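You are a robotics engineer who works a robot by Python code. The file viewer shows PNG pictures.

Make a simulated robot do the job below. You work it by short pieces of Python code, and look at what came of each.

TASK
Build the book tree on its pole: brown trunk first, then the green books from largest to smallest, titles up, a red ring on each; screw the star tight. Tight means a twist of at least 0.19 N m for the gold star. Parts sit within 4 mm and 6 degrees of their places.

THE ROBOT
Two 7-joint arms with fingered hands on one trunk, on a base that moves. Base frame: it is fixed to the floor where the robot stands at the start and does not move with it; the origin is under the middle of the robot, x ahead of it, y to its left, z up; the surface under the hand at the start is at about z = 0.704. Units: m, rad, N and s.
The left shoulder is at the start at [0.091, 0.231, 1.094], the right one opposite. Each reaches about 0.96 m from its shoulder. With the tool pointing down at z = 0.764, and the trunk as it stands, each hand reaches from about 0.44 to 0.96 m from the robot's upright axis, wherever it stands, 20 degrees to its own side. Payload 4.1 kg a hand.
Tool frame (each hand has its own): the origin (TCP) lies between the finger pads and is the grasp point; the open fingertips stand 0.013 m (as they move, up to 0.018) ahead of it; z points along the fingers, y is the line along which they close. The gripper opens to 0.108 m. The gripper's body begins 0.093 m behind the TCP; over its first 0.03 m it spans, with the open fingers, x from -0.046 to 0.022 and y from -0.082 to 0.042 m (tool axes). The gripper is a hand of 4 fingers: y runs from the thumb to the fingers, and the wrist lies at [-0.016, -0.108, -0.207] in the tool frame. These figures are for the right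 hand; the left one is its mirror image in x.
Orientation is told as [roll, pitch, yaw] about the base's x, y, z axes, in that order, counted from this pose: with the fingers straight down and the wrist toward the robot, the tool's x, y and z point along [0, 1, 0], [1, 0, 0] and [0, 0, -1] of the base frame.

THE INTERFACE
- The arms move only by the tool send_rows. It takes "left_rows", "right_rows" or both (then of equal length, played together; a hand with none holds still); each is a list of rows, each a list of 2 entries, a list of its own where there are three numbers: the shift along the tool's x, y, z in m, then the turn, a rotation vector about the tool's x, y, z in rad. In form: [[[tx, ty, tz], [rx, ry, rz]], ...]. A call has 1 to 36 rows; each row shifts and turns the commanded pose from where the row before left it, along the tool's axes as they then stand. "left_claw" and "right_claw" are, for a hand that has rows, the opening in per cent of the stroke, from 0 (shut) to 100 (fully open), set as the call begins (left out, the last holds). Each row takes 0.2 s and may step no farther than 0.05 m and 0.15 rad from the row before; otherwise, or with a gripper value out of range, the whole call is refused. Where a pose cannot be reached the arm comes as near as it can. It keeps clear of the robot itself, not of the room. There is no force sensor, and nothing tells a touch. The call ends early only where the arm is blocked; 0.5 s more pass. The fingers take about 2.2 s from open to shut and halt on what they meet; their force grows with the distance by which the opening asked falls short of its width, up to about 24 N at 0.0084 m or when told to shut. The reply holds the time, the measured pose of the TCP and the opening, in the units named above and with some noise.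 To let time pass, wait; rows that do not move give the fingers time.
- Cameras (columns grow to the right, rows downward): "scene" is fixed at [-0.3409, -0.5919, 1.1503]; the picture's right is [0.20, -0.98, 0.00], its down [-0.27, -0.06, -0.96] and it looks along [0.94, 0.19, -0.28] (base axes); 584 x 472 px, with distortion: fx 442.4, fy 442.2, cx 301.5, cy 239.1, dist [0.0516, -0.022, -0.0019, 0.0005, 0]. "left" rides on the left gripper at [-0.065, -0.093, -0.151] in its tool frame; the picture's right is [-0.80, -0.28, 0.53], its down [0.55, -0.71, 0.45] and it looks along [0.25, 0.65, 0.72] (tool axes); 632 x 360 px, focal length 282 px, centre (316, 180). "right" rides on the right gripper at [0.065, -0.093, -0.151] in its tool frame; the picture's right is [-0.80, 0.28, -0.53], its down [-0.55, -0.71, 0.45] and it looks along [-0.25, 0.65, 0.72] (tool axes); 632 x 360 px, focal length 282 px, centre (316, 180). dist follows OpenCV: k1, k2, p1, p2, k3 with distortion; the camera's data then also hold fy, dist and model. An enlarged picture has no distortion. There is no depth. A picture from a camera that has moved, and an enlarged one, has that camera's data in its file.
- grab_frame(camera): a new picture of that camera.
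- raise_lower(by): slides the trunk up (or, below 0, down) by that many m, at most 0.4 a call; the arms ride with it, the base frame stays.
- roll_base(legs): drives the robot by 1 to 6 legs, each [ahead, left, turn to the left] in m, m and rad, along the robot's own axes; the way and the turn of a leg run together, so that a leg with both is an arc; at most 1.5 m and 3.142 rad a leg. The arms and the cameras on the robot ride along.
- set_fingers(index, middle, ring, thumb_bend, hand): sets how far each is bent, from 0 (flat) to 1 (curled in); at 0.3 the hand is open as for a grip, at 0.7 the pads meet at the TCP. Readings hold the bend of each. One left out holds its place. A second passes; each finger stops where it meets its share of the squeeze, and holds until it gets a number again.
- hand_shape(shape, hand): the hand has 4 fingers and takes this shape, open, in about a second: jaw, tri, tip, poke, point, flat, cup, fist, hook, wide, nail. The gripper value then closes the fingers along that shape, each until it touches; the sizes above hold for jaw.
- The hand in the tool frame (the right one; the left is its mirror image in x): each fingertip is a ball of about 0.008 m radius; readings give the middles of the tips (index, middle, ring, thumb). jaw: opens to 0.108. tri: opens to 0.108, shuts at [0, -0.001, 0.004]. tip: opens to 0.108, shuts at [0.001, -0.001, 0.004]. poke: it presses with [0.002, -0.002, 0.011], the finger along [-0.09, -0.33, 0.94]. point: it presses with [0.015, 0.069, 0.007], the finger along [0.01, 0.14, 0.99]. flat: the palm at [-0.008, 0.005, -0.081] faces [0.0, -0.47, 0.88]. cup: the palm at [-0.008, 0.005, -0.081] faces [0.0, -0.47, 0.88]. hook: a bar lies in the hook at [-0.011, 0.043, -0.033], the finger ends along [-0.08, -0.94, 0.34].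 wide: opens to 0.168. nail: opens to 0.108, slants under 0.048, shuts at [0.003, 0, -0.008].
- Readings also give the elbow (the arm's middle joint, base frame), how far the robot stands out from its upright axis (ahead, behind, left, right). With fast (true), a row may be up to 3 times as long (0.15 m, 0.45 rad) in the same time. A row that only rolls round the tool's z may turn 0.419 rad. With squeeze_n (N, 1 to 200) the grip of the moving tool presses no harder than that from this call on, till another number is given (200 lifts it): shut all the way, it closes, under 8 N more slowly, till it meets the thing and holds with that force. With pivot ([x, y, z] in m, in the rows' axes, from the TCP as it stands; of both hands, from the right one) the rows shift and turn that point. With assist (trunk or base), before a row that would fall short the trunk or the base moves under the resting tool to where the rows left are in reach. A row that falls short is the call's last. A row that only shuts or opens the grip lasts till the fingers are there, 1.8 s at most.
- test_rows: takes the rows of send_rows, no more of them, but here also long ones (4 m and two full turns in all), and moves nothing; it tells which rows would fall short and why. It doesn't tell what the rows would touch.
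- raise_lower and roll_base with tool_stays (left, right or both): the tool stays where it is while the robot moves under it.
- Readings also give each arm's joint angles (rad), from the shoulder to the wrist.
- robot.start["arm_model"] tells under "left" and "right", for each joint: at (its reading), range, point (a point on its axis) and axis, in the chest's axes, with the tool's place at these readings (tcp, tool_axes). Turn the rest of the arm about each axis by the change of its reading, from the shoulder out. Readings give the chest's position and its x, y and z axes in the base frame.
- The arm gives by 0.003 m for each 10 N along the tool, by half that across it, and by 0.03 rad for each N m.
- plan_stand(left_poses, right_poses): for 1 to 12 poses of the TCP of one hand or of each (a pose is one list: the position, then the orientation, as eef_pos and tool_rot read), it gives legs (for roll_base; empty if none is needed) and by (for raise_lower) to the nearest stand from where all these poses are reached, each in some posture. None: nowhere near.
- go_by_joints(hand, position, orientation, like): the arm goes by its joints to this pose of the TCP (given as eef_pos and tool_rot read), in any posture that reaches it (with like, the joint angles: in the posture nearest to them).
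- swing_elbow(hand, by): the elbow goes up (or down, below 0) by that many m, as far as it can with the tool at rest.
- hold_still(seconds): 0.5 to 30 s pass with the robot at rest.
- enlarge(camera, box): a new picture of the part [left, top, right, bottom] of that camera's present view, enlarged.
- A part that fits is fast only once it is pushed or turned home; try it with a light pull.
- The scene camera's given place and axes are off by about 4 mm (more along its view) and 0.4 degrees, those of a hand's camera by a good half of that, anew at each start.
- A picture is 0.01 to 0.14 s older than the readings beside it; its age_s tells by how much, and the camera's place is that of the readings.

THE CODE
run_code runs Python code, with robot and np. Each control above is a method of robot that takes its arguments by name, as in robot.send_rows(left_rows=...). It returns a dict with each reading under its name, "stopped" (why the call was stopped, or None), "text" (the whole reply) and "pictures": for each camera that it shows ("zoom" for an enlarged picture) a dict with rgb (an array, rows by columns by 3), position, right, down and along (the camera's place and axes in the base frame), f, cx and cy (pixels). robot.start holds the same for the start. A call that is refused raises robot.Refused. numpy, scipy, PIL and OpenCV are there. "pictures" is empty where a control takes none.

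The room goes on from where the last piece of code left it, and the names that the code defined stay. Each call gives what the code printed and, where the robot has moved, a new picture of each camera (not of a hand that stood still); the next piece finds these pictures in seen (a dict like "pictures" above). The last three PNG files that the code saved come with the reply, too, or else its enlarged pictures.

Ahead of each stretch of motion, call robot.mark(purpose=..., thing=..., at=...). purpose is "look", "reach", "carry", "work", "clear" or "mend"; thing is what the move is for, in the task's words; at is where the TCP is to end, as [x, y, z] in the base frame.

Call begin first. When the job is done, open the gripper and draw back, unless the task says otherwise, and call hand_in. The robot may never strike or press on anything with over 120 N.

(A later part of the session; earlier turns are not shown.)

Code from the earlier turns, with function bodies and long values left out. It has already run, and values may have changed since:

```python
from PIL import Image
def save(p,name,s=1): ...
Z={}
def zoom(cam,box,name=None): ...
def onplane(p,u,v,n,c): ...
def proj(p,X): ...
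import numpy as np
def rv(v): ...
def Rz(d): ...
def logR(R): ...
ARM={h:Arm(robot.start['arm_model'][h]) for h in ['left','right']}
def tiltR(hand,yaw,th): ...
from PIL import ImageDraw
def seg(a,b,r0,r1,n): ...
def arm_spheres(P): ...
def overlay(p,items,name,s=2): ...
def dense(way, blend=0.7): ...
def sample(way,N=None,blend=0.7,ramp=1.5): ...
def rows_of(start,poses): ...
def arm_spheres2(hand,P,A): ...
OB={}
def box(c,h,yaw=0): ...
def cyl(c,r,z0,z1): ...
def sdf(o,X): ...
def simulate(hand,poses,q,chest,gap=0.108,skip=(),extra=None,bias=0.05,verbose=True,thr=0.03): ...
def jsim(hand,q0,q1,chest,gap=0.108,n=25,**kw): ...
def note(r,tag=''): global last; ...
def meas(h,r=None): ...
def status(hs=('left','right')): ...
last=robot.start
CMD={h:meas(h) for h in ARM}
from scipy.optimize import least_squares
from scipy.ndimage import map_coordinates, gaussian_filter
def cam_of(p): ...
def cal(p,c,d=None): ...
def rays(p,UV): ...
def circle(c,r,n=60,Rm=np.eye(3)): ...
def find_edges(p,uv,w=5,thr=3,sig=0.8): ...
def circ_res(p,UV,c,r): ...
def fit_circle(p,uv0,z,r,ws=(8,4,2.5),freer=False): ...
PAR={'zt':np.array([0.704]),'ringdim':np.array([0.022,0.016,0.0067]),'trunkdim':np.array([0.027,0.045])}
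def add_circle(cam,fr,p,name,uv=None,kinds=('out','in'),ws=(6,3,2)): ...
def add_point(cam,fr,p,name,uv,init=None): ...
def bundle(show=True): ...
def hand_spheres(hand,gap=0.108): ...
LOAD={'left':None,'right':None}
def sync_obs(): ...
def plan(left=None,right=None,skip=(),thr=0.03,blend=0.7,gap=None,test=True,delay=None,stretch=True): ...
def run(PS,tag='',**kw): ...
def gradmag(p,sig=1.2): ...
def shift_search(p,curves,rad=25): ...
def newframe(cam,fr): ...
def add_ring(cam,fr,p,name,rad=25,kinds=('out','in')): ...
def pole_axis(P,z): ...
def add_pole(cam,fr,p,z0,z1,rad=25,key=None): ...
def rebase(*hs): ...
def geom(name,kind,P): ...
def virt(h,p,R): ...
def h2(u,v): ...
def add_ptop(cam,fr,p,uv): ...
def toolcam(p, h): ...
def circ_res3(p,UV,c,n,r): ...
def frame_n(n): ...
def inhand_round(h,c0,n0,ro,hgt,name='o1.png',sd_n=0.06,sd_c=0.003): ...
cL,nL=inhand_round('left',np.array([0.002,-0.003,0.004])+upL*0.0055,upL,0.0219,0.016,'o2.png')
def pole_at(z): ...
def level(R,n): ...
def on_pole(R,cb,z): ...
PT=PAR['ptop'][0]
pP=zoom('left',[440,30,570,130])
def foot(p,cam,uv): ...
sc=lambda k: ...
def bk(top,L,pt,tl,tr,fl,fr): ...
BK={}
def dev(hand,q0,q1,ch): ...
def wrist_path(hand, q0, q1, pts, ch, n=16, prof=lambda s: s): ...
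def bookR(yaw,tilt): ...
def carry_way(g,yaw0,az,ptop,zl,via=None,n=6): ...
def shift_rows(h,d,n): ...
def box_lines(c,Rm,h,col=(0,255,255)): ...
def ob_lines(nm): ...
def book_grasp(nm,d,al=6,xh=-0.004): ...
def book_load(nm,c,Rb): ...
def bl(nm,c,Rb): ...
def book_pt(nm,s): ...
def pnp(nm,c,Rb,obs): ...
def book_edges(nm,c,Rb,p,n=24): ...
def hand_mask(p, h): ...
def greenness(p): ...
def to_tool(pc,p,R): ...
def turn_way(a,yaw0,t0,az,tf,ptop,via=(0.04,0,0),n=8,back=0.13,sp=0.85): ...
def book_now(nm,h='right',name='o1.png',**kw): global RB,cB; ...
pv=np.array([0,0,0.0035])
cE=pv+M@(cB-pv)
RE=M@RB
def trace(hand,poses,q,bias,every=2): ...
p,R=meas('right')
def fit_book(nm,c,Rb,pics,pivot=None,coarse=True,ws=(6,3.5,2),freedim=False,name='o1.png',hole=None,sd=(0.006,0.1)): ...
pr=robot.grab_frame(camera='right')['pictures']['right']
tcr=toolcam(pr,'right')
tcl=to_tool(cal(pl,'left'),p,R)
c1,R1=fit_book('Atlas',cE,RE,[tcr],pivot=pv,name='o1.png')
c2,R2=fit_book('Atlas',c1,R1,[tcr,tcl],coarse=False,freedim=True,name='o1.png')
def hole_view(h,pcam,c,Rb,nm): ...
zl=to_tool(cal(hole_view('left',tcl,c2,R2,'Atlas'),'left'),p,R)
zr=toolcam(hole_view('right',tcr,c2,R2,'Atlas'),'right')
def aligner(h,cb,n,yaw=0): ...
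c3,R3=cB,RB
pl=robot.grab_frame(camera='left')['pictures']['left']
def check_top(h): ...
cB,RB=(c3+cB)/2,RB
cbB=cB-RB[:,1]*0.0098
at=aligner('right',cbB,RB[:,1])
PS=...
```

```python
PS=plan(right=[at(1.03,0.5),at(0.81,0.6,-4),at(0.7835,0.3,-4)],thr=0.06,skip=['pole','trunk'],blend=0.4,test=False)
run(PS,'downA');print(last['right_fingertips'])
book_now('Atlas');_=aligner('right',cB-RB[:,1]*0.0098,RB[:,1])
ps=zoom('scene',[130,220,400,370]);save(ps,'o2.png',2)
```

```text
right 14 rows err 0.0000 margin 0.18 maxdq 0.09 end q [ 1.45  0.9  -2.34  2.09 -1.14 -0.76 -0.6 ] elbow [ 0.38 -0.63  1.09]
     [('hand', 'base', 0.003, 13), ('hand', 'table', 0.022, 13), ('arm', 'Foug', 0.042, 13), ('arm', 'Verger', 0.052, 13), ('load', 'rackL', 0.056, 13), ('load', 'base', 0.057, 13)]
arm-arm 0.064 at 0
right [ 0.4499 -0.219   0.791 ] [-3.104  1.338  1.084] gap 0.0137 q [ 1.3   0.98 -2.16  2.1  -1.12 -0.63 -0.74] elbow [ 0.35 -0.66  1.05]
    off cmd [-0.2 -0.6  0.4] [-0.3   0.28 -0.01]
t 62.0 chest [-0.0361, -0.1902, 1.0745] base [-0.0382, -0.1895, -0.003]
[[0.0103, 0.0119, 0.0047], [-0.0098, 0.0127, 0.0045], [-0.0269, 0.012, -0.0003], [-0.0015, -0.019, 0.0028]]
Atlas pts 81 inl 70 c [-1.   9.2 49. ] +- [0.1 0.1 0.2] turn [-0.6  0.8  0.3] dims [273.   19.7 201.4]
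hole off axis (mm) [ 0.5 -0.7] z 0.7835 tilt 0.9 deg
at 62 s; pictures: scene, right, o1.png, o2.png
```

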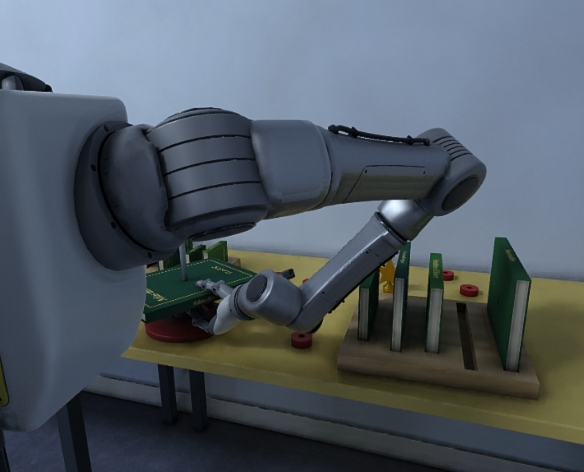

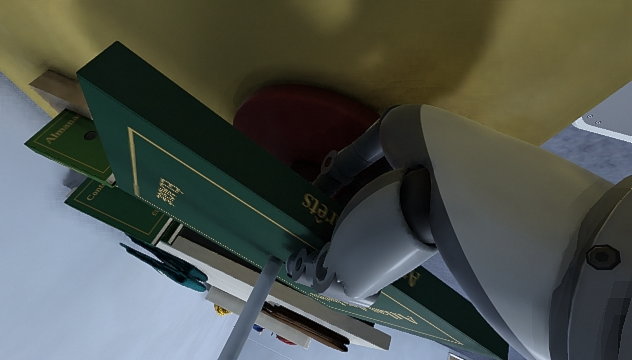

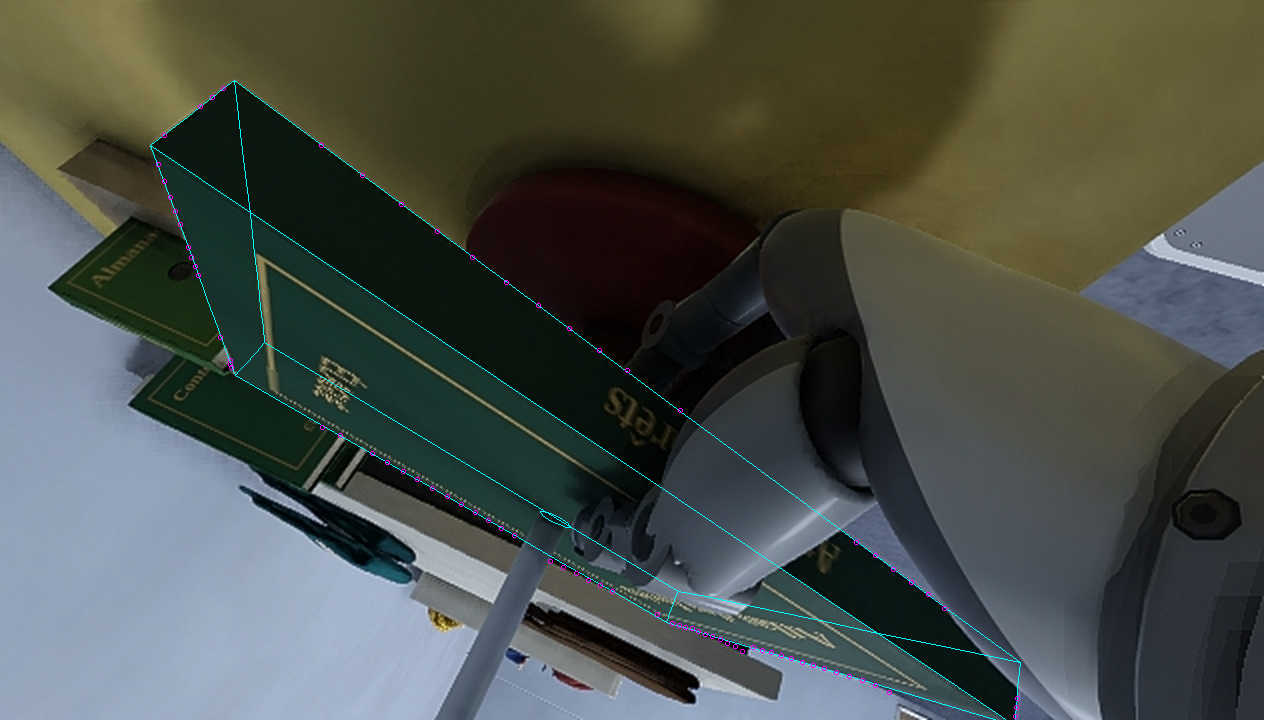

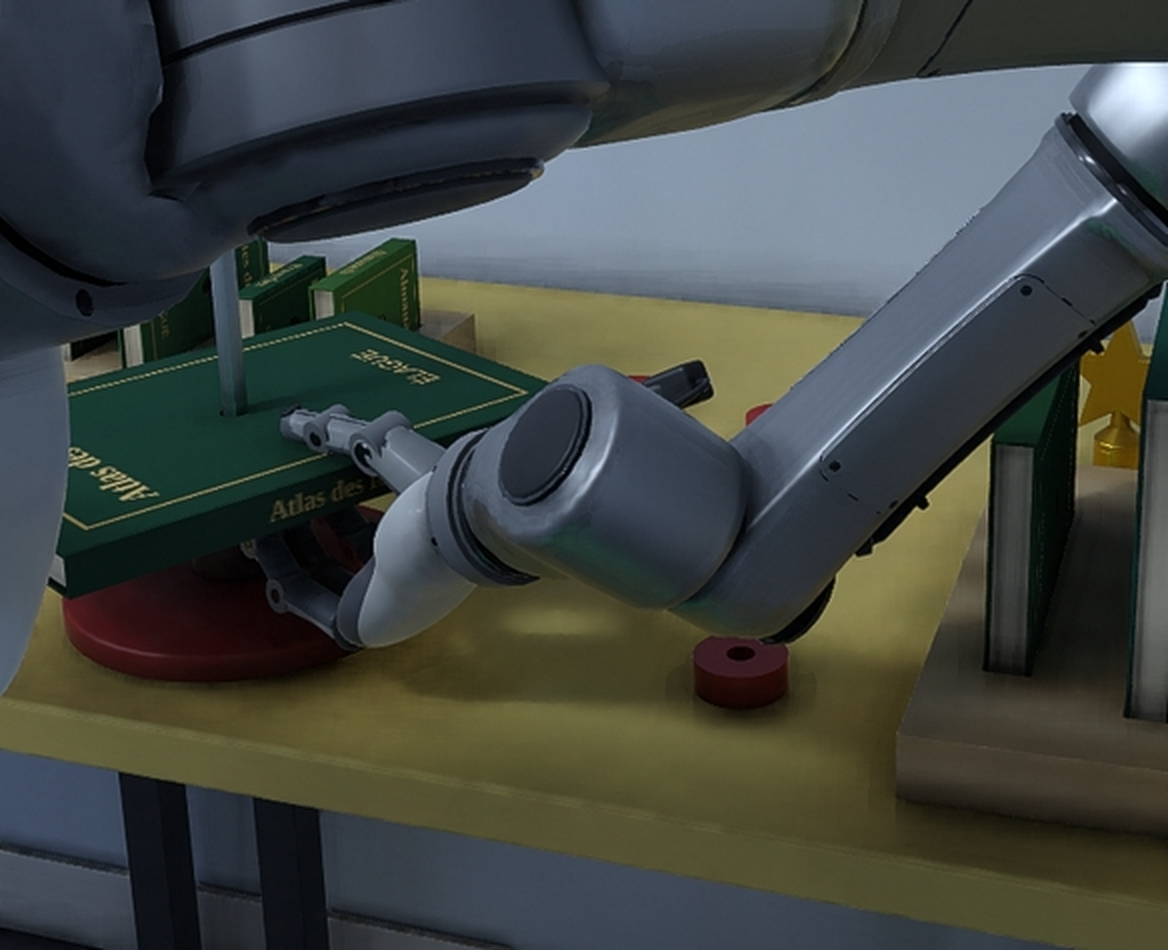

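```python
def azv(a): return np.array([np.cos(np.radians(a)),np.sin(np.radians(a)),0])
p,R=meas('right');Rw=R@RB;BYAW=np.degrees(np.arctan2(Rw[1,0],Rw[0,0]))
STACK=0.7695
def put_book(nm,yaw):
    global STACK
    b=BK[nm];OB['p'+nm]=box(np.r_[PAR['pole'],STACK+b['t']/2],[b['L']/2,b['W']/2,b['t']/2],yaw);STACK+=b['t']
LOAD['right']=None
p0,R0_=CMD['right'];bk_=azv(222)
wd=[(p0+bk_*0.024,R0_,0.3),(p0+bk_*0.05+[0,0,-0.015],R0_,0.3),(p0+bk_*0.088+[0,0,-0.015],R0_,0.4)]
PSw=plan(right=wd,thr=0.05,blend=0.3)
put_book('Atlas',BYAW)
gE,RE_,cB2,RB2=book_grasp('Erables',0.046);preE=gE+[0,0,0.046+0.03];print(gE,cB2)
ch=np.array(last['chest position'])
qw,_=simulate('right',PSw['right'],np.array(last['right_joint angles']),ch,verbose=False)
qE,e,P=ARM['right'].ik(preE,RE_,[1.5,1.66,-1.9,1.2,-0.55,1.4,1.2],ch,it=60);print(qE,e)
wp=wrist_path('right',qw,qE,[wd[-1][0],[0.37,-0.33,0.90],[0.40,-0.5,1.02],[0.45,-0.74,1.02],preE],ch,n=14)
for x,R,q in wp[::2]: print(np.round(x,2),np.round(q,2))
poses=sample([wd[-1]]+[(x,R) for x,R,q in wp[:-1]]+[(preE,RE_)])
q,_=simulate('right',poses,qw,ch,gap=0.03,thr=0.06)
```

```text
right 8 rows err 0.0000 margin 0.33 maxdq 0.04 end q [ 1.19  1.13 -2.23  2.18 -1.33 -0.67 -0.73] elbow [ 0.3  -0.71  1.05]
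     [('hand', 'base', 0.003, 0), ('hand', 'table', 0.008, 7), ('hand', 'trunk', 0.013, 0), ('arm', 'Verger', 0.02, 3), ('hand', 'pole', 0.033, 0), ('arm', 'Foug', 0.036, 0)]
arm-arm 0.320 at 0
every row is in reach
[ 0.4721 -0.81    0.8469] [-0.004   0.0039  0.0449]
[ 1.4799  1.6264 -1.9258  0.9974 -0.5502  1.5398  1.1161] 7.18031121208405e-05
[ 0.38 -0.3   0.82] [ 1.27  1.3  -2.21  2.33 -1.27 -0.51 -0.6 ]
[ 0.37 -0.34  0.91] [ 1.46  1.67 -2.16  2.52 -1.16 -0.2  -0.34]
[ 0.39 -0.43  0.97] [ 1.65  2.03 -2.12  2.54 -1.05  0.12 -0.07]
[ 0.4  -0.51  1.02] [ 1.87  2.27 -2.08  2.42 -0.94  0.43  0.19]
[ 0.42 -0.61  1.02] [ 1.93  2.27 -2.03  2.15 -0.83  0.75  0.46]
[ 0.44 -0.71  1.02] [ 1.9   2.13 -1.99  1.77 -0.72  1.07  0.72]
[ 0.46 -0.78  0.96] [ 1.65  1.81 -1.95  1.29 -0.61  1.38  0.98]
right 24 rows err 0.0026 margin 0.00 maxdq 0.31 end q [ 1.69  1.61 -2.25  1.01 -0.43  1.5   1.05] elbow [ 0.18 -0.77  1.2 ]
     [('hand', 'table', 0.015, 0), ('hand', 'Erables', 0.019, 23), ('hand', 'pAtlas', 0.021, 0), ('arm', 'Verger', 0.045, 0), ('hand', 'base', 0.049, 0)]
at 62 s; pictures: scene
```

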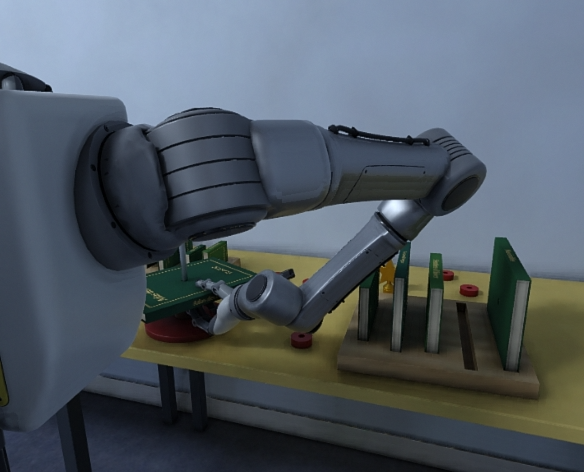

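```python
tmp=OB.pop('pAtlas')
for az_ in (205,195):
    bk_=azv(az_);k=1/np.cos(np.radians(240-az_))
    wd=[(p0+bk_*0.023*k,R0_,0.3),(p0+bk_*0.045*k+[0,0,-0.014],R0_,0.3),(p0+bk_*0.078*k+[0,0,-0.014],R0_,0.4)]
    PSw=plan(right=wd,thr=0.05,blend=0.3,test=False)
bk_=azv(205);k=1/np.cos(np.radians(35))
wd=[(p0+bk_*0.023*k,R0_,0.3),(p0+bk_*0.045*k+[0,0,-0.014],R0_,0.3),(p0+bk_*0.078*k+[0,0,-0.014],R0_,0.4)]
PSw=plan(right=wd,thr=0.0,blend=0.3,test=False)
OB['pAtlas']=tmp
qw,_=simulate('right',PSw['right'],np.array(last['right_joint angles']),ch,verbose=False)
for pts in ([[0.375,-0.27,0.86],[0.47,-0.33,0.93],[0.52,-0.48,1.0],[0.5,-0.72,1.01]],):
    wp=wrist_path('right',qw,qE,[wd[-1][0]]+pts+[preE],ch,n=14,prof=lambda s:max(0,(s-0.1)/0.9))
    for x,R,q in wp[::2]: print(np.round(x,2),np.round(q,2))
    poses=sample([wd[-1]]+[(x,R) for x,R,q in wp[:-1]]+[(preE,RE_)])
    q,_=simulate('right',poses,qw,ch,gap=0.03,thr=0.06)
```

```text
right 9 rows err 0.0000 margin 0.27 maxdq 0.03 end q [ 1.17  1.07 -2.26  2.24 -1.23 -0.75 -0.87] elbow [ 0.31 -0.7   1.03]
     [('hand', 'base', 0.003, 1), ('hand', 'table', 0.009, 7), ('hand', 'trunk', 0.012, 0), ('arm', 'Verger', 0.02, 4), ('hand', 'pole', 0.032, 0), ('arm', 'Foug', 0.036, 0)]
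arm-arm 0.320 at 0
right 10 rows err 0.0000 margin 0.23 maxdq 0.03 end q [ 1.14  1.03 -2.28  2.28 -1.18 -0.82 -0.97] elbow [ 0.32 -0.69  1.02]
     [('hand', 'base', 0.003, 0), ('hand', 'table', 0.009, 6), ('hand', 'trunk', 0.012, 0), ('arm', 'Verger', 0.022, 4), ('hand', 'pole', 0.031, 0), ('arm', 'Foug', 0.037, 0)]
arm-arm 0.320 at 0
right 9 rows err 0.0000 margin 0.27 maxdq 0.03 end q [ 1.17  1.07 -2.26  2.24 -1.23 -0.75 -0.87] elbow [ 0.31 -0.7   1.03]
     []
arm-arm 0.320 at 0
[ 0.37 -0.27  0.83] [ 1.25  1.16 -2.26  2.33 -1.23 -0.75 -0.87]
[ 0.43 -0.31  0.9 ] [ 1.5   1.4  -2.22  2.37 -1.15 -0.46 -0.62]
[ 0.49 -0.38  0.95] [ 1.7   1.63 -2.16  2.31 -1.04 -0.1  -0.3 ]
[ 0.52 -0.47  1.  ] [ 1.85  1.82 -2.11  2.19 -0.93  0.27  0.01]
[ 0.51 -0.58  1.  ] [ 1.89  1.95 -2.06  2.01 -0.82  0.63  0.33]
[ 0.5  -0.69  1.01] [ 1.87  1.95 -2.    1.7  -0.71  0.99  0.64]
[ 0.48 -0.77  0.96] [ 1.65  1.76 -1.95  1.27 -0.6   1.36  0.96]
right 26 rows err 0.0000 margin 0.08 maxdq 0.17 end q [ 1.83  1.58 -2.49  1.03 -0.33  1.46  1.  ] elbow [ 0.18 -0.76  1.21]
     [('hand', 'pAtlas', 0.012, 0), ('hand', 'Erables', 0.019, 25), ('hand', 'table', 0.019, 0), ('arm', 'Verger', 0.046, 0), ('hand', 'base', 0.048, 0)]
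at 62 s; pictures: none, as the robot has not moved
```

```python
x,R,P,A=ARM['right'].fk(last['right_joint angles'],ch);Ca,ra=arm_spheres2('right',P,A)
ps=zoom('scene',[220,130,490,370]);d=sdf(OB['Verger'],Ca)-ra;print(np.round(np.c_[Ca,ra,d],3)[5:])
overlay(cal(ps,'scene'),[('sph',Ca[5:],ra[5:])],'o1.png',2)
pl=zoom('left',[480,40,632,200]);overlay(cal(pl,'left'),[('sph',Ca[5:],ra[5:])],'o2.png',2)
```

```text
[[ 0.35  -0.662  1.058  0.062  0.127]
 [ 0.369 -0.6    0.968  0.055  0.04 ]
 [ 0.365 -0.567  0.938  0.051  0.026]
 [ 0.36  -0.535  0.907  0.047  0.036]
 [ 0.356 -0.502  0.877  0.044  0.066]
 [ 0.351 -0.469  0.847  0.04   0.103]
 [ 0.347 -0.436  0.816  0.036  0.14 ]
 [ 0.312 -0.422  0.855  0.045  0.154]
 [ 0.321 -0.406  0.847  0.043  0.168]]
at 62 s; pictures: o1.png, o2.png
```

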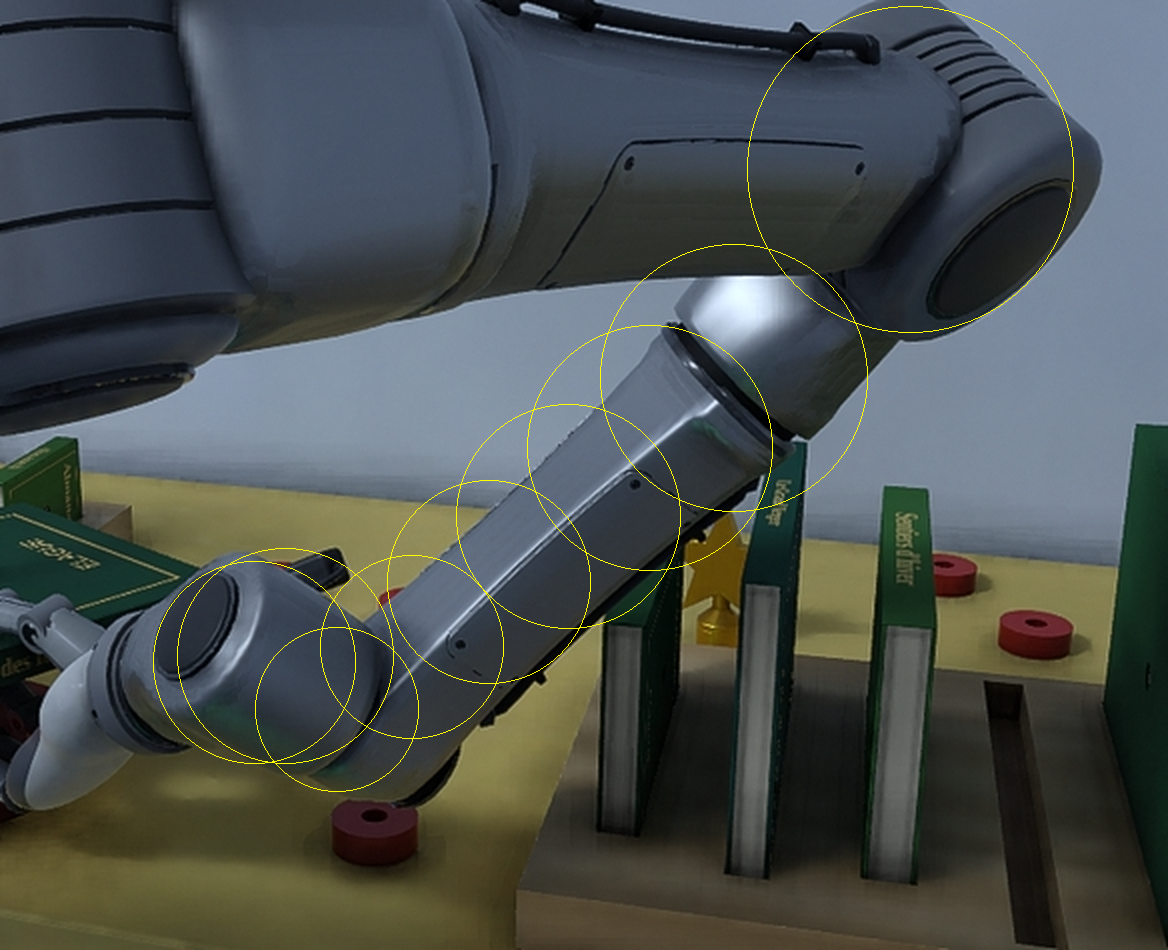

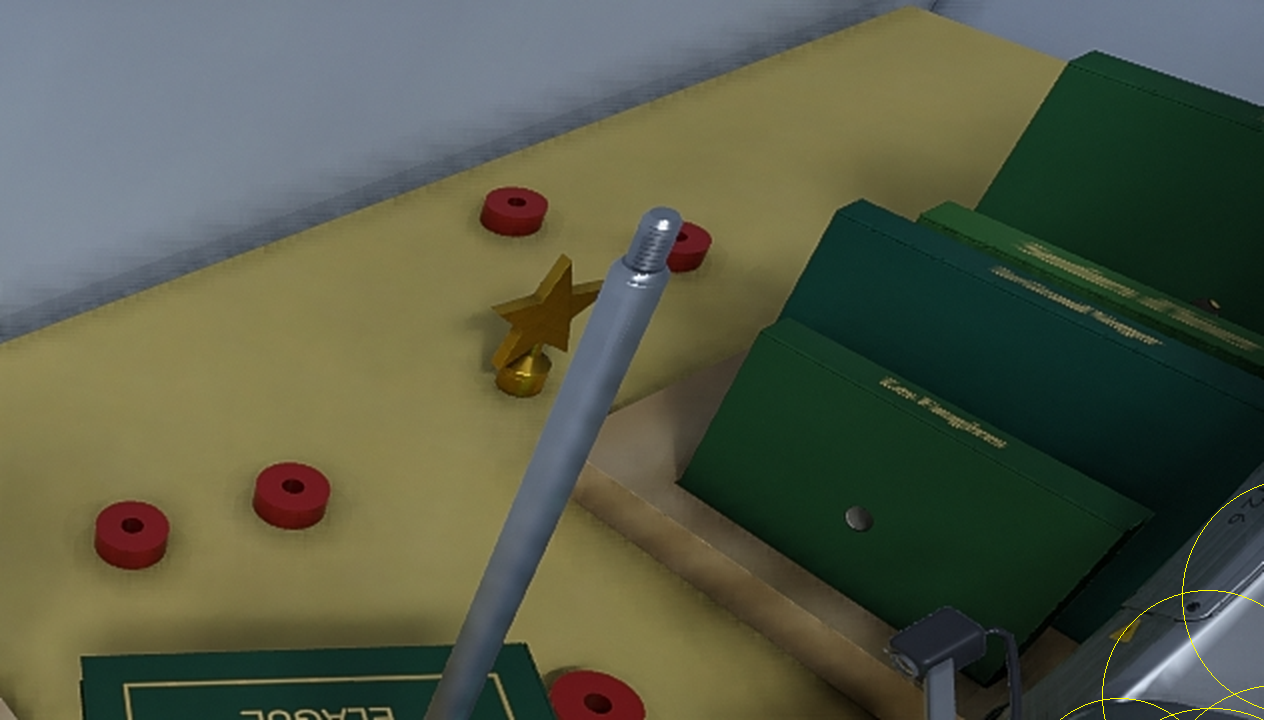

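```python
def arm_spheres2(hand,P,A):
    s=-1 if hand=='right' else 1
    S=seg(P[1],P[3],0.075,0.062,6)+seg(P[3],P[4],0.062,0.05,3)[1:]+seg(P[4]+s*0.012*A[5],P[5]+s*0.07*A[5],0.048,0.038,7)[1:]+[(P[5]-0.02*A[6],0.045),(P[5],0.043),(P[5]+s*0.035*A[5],0.04)]
    return np.array([x[0] for x in S]),np.array([x[1] for x in S])
print(last['right_bend'])
robot.mark(purpose='clear',thing='largest green book (Atlas des forets)',at=wd[-1][0].tolist())
note(robot.set_fingers(thumb_bend=0.52,hand='right'),'relA');print(last['right_bend'],last['right_fingertips']);status(['right'])
wd=[(p0+bk_*0.023*k,R0_,0.3),(p0+bk_*0.045*k+[0,0,-0.012],R0_,0.3),(p0+bk_*0.078*k+[0,0,-0.012],R0_,0.4)]
tmp=OB.pop('pAtlas');PSw=plan(right=wd,thr=0.03,blend=0.3,test=False);OB['pAtlas']=tmp
run(PSw,'wdA');print(last['right_fingertips'])
ps=zoom('scene',[130,220,400,370]);save(ps,'o2.png',2)
```

```text
[0.67, 0.67, 0.68, 0.61]
[0.65, 0.65, 0.67, 0.55] [[0.0092, 0.0148, 0.0056], [-0.0094, 0.0138, 0.0041], [-0.0273, 0.0131, -0.0009], [-0.0031, -0.031, 0.0034]]
right [ 0.4485 -0.2205  0.7895] [-3.104  1.338  1.086] gap 0.0318 q [ 1.3   0.98 -2.16  2.09 -1.12 -0.63 -0.74] elbow [ 0.35 -0.67  1.05]
    off cmd [-1.6 -2.1 -1.1] [-0.3   0.28  0.11]
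t 63.3 chest [-0.0362, -0.1903, 1.0745] base [-0.0382, -0.1895, -0.003]
right 9 rows err 0.0000 margin 0.27 maxdq 0.03 end q [ 1.17  1.08 -2.26  2.24 -1.23 -0.75 -0.88] elbow [ 0.31 -0.7   1.03]
     [('hand', 'base', -0.001, 1), ('hand', 'table', 0.007, 7), ('hand', 'trunk', 0.009, 0), ('arm', 'Verger', 0.015, 3), ('arm', 'Foug', 0.022, 0), ('hand', 'pole', 0.03, 0)]
arm-arm 0.320 at 0
right [ 0.362  -0.2594  0.7765] [-3.105  1.333  1.087] gap 0.0314 q [ 1.08  1.12 -2.15  2.25 -1.22 -0.68 -0.94] elbow [ 0.29 -0.72  1.02]
    off cmd [-1.8 -0.7 -2.1] [-0.05  0.14  0.22]
t 66.4 chest [-0.0376, -0.1896, 1.0723] base [-0.0382, -0.1895, -0.003]
[[0.01, 0.0122, 0.0044], [-0.0098, 0.012, 0.0042], [-0.0277, 0.0126, 0.0003], [-0.0033, -0.0329, 0.003]]
at 66 s; pictures: scene, right, o2.png
```

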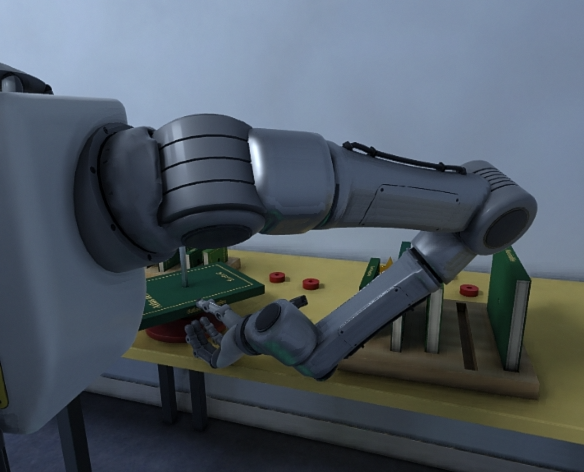

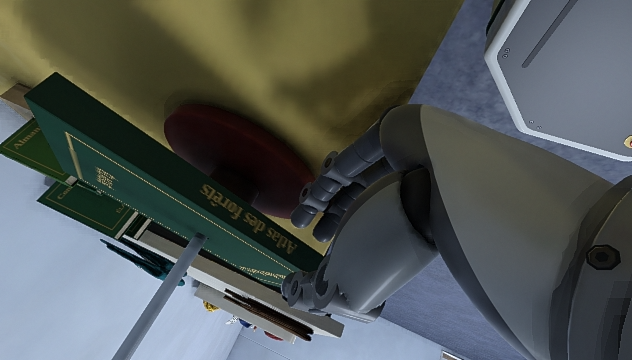

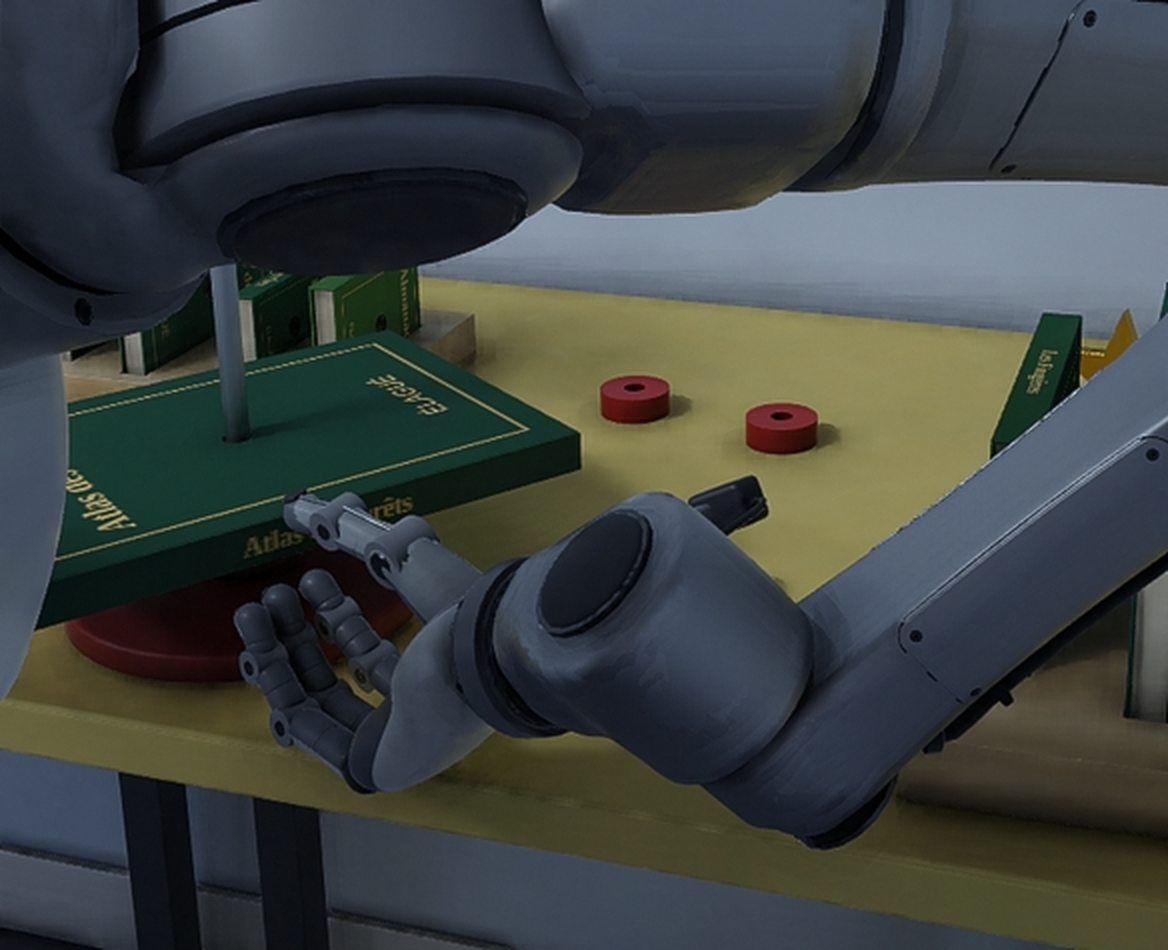

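```python
def world_book(nm,zc,yaw):
    Rb=np.c_[azv(yaw),[0,0,1],np.cross(azv(yaw),[0,0,1])];return np.r_[PAR['pole'],zc],Rb
pl=cal(robot.grab_frame(camera='left')['pictures']['left'],'left');prr=cal(robot.grab_frame(camera='right')['pictures']['right'],'right')
def fit_placed(nm,zc,yaw,pics,name='o2.png',span=30):
    GR=[greenness(p) for p in pics];best=(-9,yaw);b=BK[nm];h=np.array([b['L'],b['t'],b['W']])/2
    for y in np.arange(yaw-span,yaw+span+0.1,1.0):
        c,Rb=world_book(nm,zc,y);s=0
        for p,G in zip(pics,GR):
            cc=proj(p,c)
            for v,n in book_edges(nm,c,Rb,p,30):
                uv=proj(p,np.linspace(*(c+(v*h)@Rb.T),n));t=uv[-1]-uv[0];t/=np.linalg.norm(t);nn=np.array([t[1],-t[0]]);nn*=np.sign((uv[0]-cc)@nn)*2
                sm=lambda U:map_coordinates(G,[U[:,1],U[:,0]],order=1,cval=np.nan);s+=np.nansum(np.clip(sm(uv-nn)-sm(uv+nn),-0.02,0.08))
        if s>best[0]:best=(s,y)
    c,Rb=fit_book(nm,*world_book(nm,zc,best[1]),pics,coarse=False,name=name,ws=(3.5,2))
    y=np.degrees(np.arctan2(Rb[1,0],Rb[0,0]));print('yaw %.1f tilt %.1f  z off %.1f mm'%(y,np.degrees(np.arccos(Rb[2,1])),(c[2]-zc)*1000));return y,c
print(BYAW);yA,_=fit_placed('Atlas',0.7695+0.0098,BYAW,[pl,prr])
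z=check_top('left')
psb=zoom('scene',[135,290,240,350]);Image.fromarray(np.vstack([Z['base']['rgb'][150:400],psb['rgb'][150:400]]).astype(np.uint8)).save('o3.png')
```

```text
-34.68553936778267
Atlas pts 122 inl 104 c [ 474.6 -174.3  781. ] +- [0.3 0.2 0.1] turn [0.5 0.2 0.5] dims [273.   19.7 201.4]
yaw -41.2 tilt 0.6  z off 1.7 mm
at 66 s; pictures: o2.png, o1.png, o3.png
```

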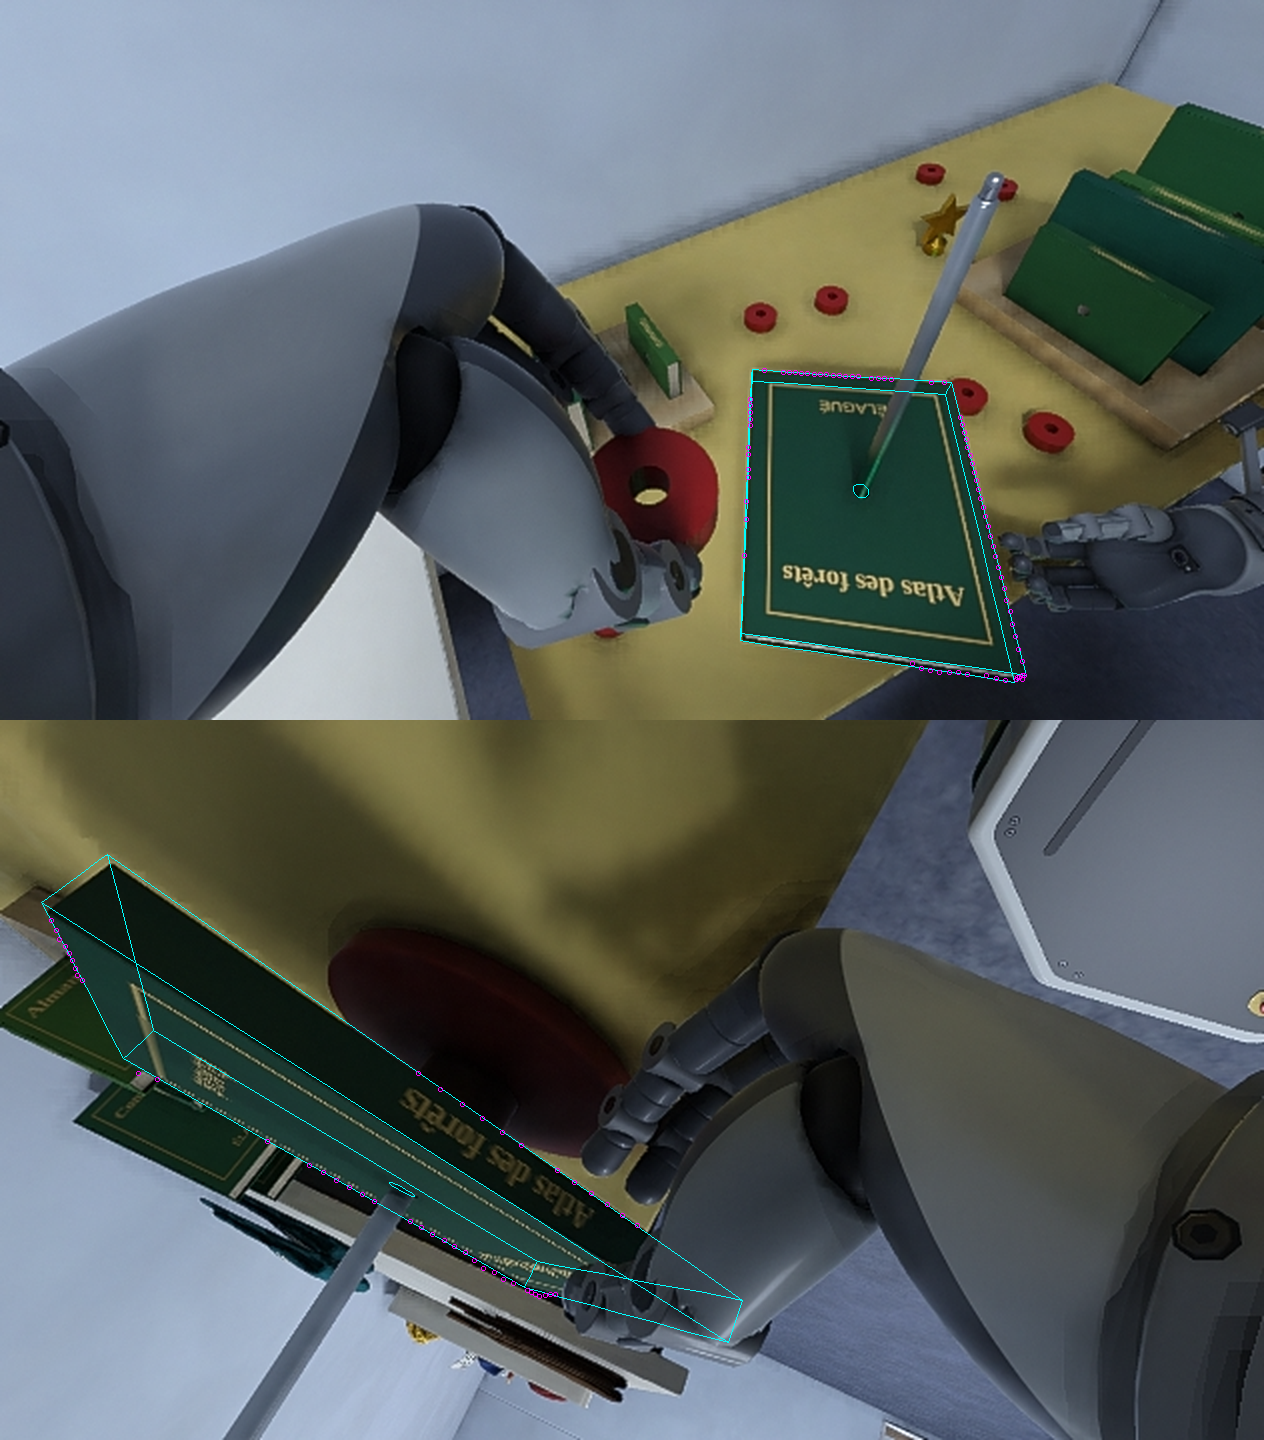

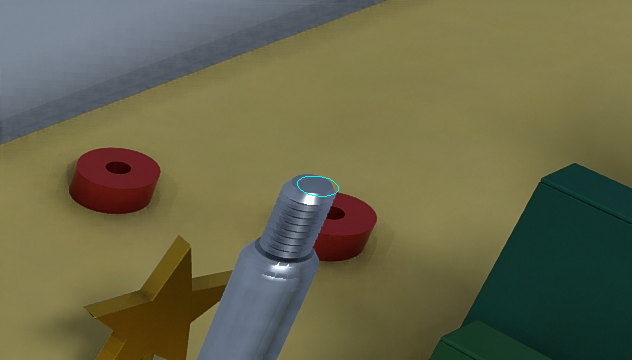

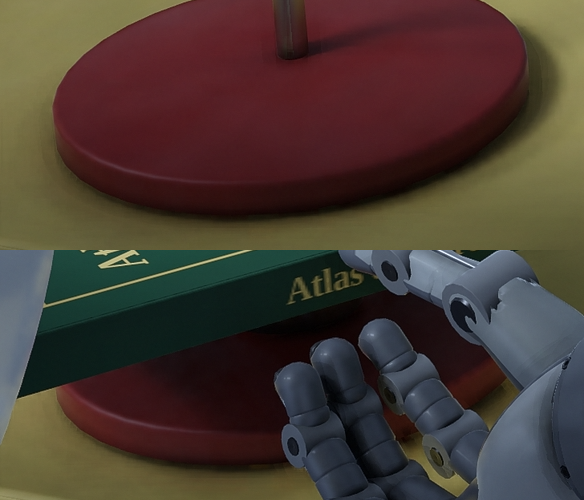

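```python
def pole_off(cam,p,z0,z1,rad=25):
    pc=cal(p,cam);zs=np.linspace(z0,z1,40);X=pole_axis(PAR,zs);n=np.cross([0,0,1],X[0]-pc['position']);n/=np.linalg.norm(n)
    cs=[proj(pc,X+s*0.006*n) for s in(1,-1)];t=cs[0][-1]-cs[0][0];t/=np.linalg.norm(t);nn=np.array([t[1],-t[0]])
    sh=shift_search(pc,cs,rad);sh=nn*(sh@nn);ds=[]
    for s,c in zip((1,-1),cs):
        E=find_edges(pc,c+sh,3.5);D=rays(pc,E);m=np.cross(np.r_[PAR['poletilt'],1],D);m/=np.linalg.norm(m,axis=1)[:,None]
        ds.append(np.median(m@(pc['position']-pole_at(1.1))))
    print(cam,'pole offset %.2f mm along'%(np.mean(ds)*1000),np.round(n[:2],2),'width %.1f'%((ds[0]-ds[1])*1000));return n[:2],np.mean(ds)
pole_off('scene',Z['base'],0.745,0.80);pole_off('scene',Z['a'],0.80,0.85)
pz=zoom('scene',[150,235,230,300]);pole_off('scene',pz,0.805,0.85)
pz2=zoom('right',[90,230,250,360]);pole_off('right',pz2,0.80,0.86)
pole_off('left',z,1.06,1.085);pole_off('left',pP,1.06,1.085)
save(pz,'o1.png')
```

```text
scene pole offset -0.02 mm along [-0.45  0.89] width 11.9
scene pole offset 0.11 mm along [-0.45  0.89] width 11.9
scene pole offset 0.05 mm along [-0.45  0.89] width 12.0
right pole offset 0.27 mm along [-0.88  0.47] width 12.1
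left pole offset 0.93 mm along [0.91 0.42] width 12.0
left pole offset 0.62 mm along [0.91 0.42] width 12.0
at 66 s; pictures: o1.png
```

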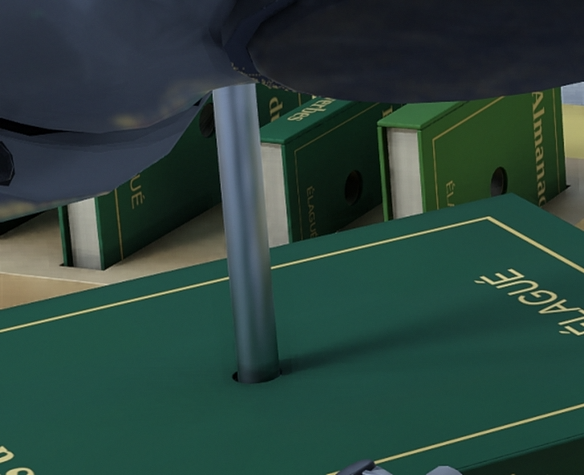

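```python
def z_on_pole(p,cam,uv):
    pc=cal(p,cam);a=pole_at(0.9);n=pc['position']-a;n[2]=0;return onplane(pc,*uv,n,a)[2]
print('Atlas top',z_on_pole(pz,'scene',(257,374)))
STACK=0.7703;put_book('Atlas',yA);print(STACK)
cL,nL=inhand_round('left',cL,nL,0.0219,0.016,'o2.png')
rebase('left','right')
RpL=level(tiltR('left',-25,28),nL);topL=on_pole(RpL,cL-nL*0.016,PT+0.012)
qn=np.array(last['right_joint angles'])
wp=wrist_path('right',qn,qE,[CMD['right'][0],[0.368,-0.27,0.86],[0.47,-0.34,0.93],[0.52,-0.48,1.0],[0.5,-0.72,1.01],preE+[0,0,0.02]],ch,n=14,prof=lambda s:max(0,(s-0.1)/0.9))
PS=plan(right=[(x,R) for x,R,q in wp[:-1]]+[(preE+[0,0,0.01],RE_),(preE-[0,0,0.012],RE_,0.4)],left=[(topL[0]+[0,0.06,0.02],RpL,0.5),(topL[0]+[0,0,0.01],RpL,0.4),(topL[0],RpL,0.2)],delay={'left':8},gap={'right':0.031},thr=0.04)
```

```text
Atlas top 0.7896524161939524
0.790010852567931
left top centre [ 0.9 -4.2 -0.8] n [-0.4649 -0.0052 -0.8854] tilt from prior 0.3 deg inliers 53 39
left 28 rows err 0.0000 margin 0.39 maxdq 0.05 end q [ 1.62  1.05 -0.94  1.8  -1.37  1.16 -2.21] elbow [0.35 0.27 1.19]
     [('load', 'pole', -0.001, 27), ('hand', 'pole', 0.02, 27)]
right 28 rows err 0.0000 margin 0.02 maxdq 0.21 end q [ 1.83  1.56 -2.54  1.03 -0.29  1.44  0.97] elbow [ 0.19 -0.76  1.21]
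     [('hand', 'Erables', 0.009, 27), ('hand', 'pAtlas', 0.017, 0), ('hand', 'table', 0.019, 0)]
arm-arm 0.312 at 19
every row is in reach
at 66 s; pictures: scene, o2.png
```

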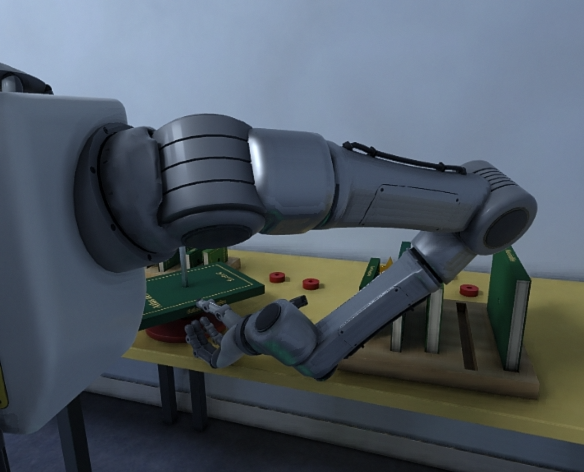

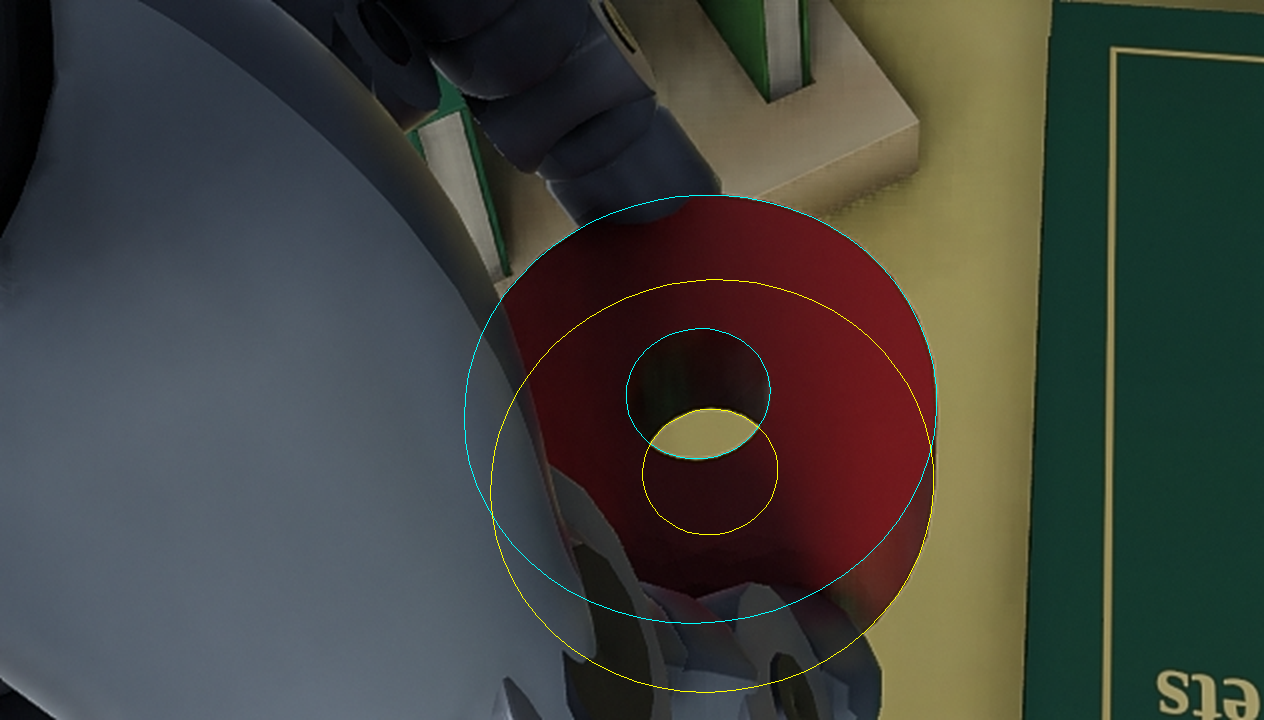

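```python
STACK=0.7897
robot.mark(purpose='carry',thing='red ring for the first book (right hand reaches for the second book)',at=on_pole(RpL,cL-nL*0.016,STACK)[0].tolist())
run(PS,'topG',right_claw=28)
cL,nL=inhand_round('left',cL,nL,0.0219,0.016,'o2.png')
at=aligner('left',cL-nL*0.016,nL)
pz=zoom('left',[262,200,402,360]);overlay(cal(pz,'left'),[('line',circle(pole_at(PT),0.003)),('line',pole_axis(PAR,np.linspace(0.79,PT,20)))],'o1.png',2)
overlay(cal(seen['right'] if False else robot.grab_frame(camera='right')['pictures']['right'],'right'),ob_lines('Erables'),'o3.png',1)
```

```text
left [ 0.4731 -0.1801  1.1373] [-0.48   0.007 -0.443] gap 0.0349 q [ 1.62  1.07 -0.93  1.83 -1.37  1.16 -2.2 ] elbow [0.34 0.27 1.2 ]
    off cmd [-3.1 -2.3  2.2] [ 0.22  0.01 -0.38]
right [ 0.473  -0.8095  0.9123] [0.004 0.104 1.494] gap 0.0312 q [ 1.61  1.62 -2.13  1.03 -0.48  1.49  1.08] elbow [ 0.17 -0.78  1.19]
    off cmd [0.9 0.5 1.4] [0.06 0.22 0.18]
t 73.2 chest [-0.0361, -0.1918, 1.0727] base [-0.0382, -0.1895, -0.003]
left top centre [ 0.8 -4.4 -1.3] n [-0.4583 -0.0006 -0.8888] tilt from prior 0.5 deg inliers 59 40
hole off axis (mm) [-3.4 -2. ] z 1.1221 tilt 0.4 deg
at 73 s; pictures: scene, right, left, o2.png, o1.png, o3.png
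```

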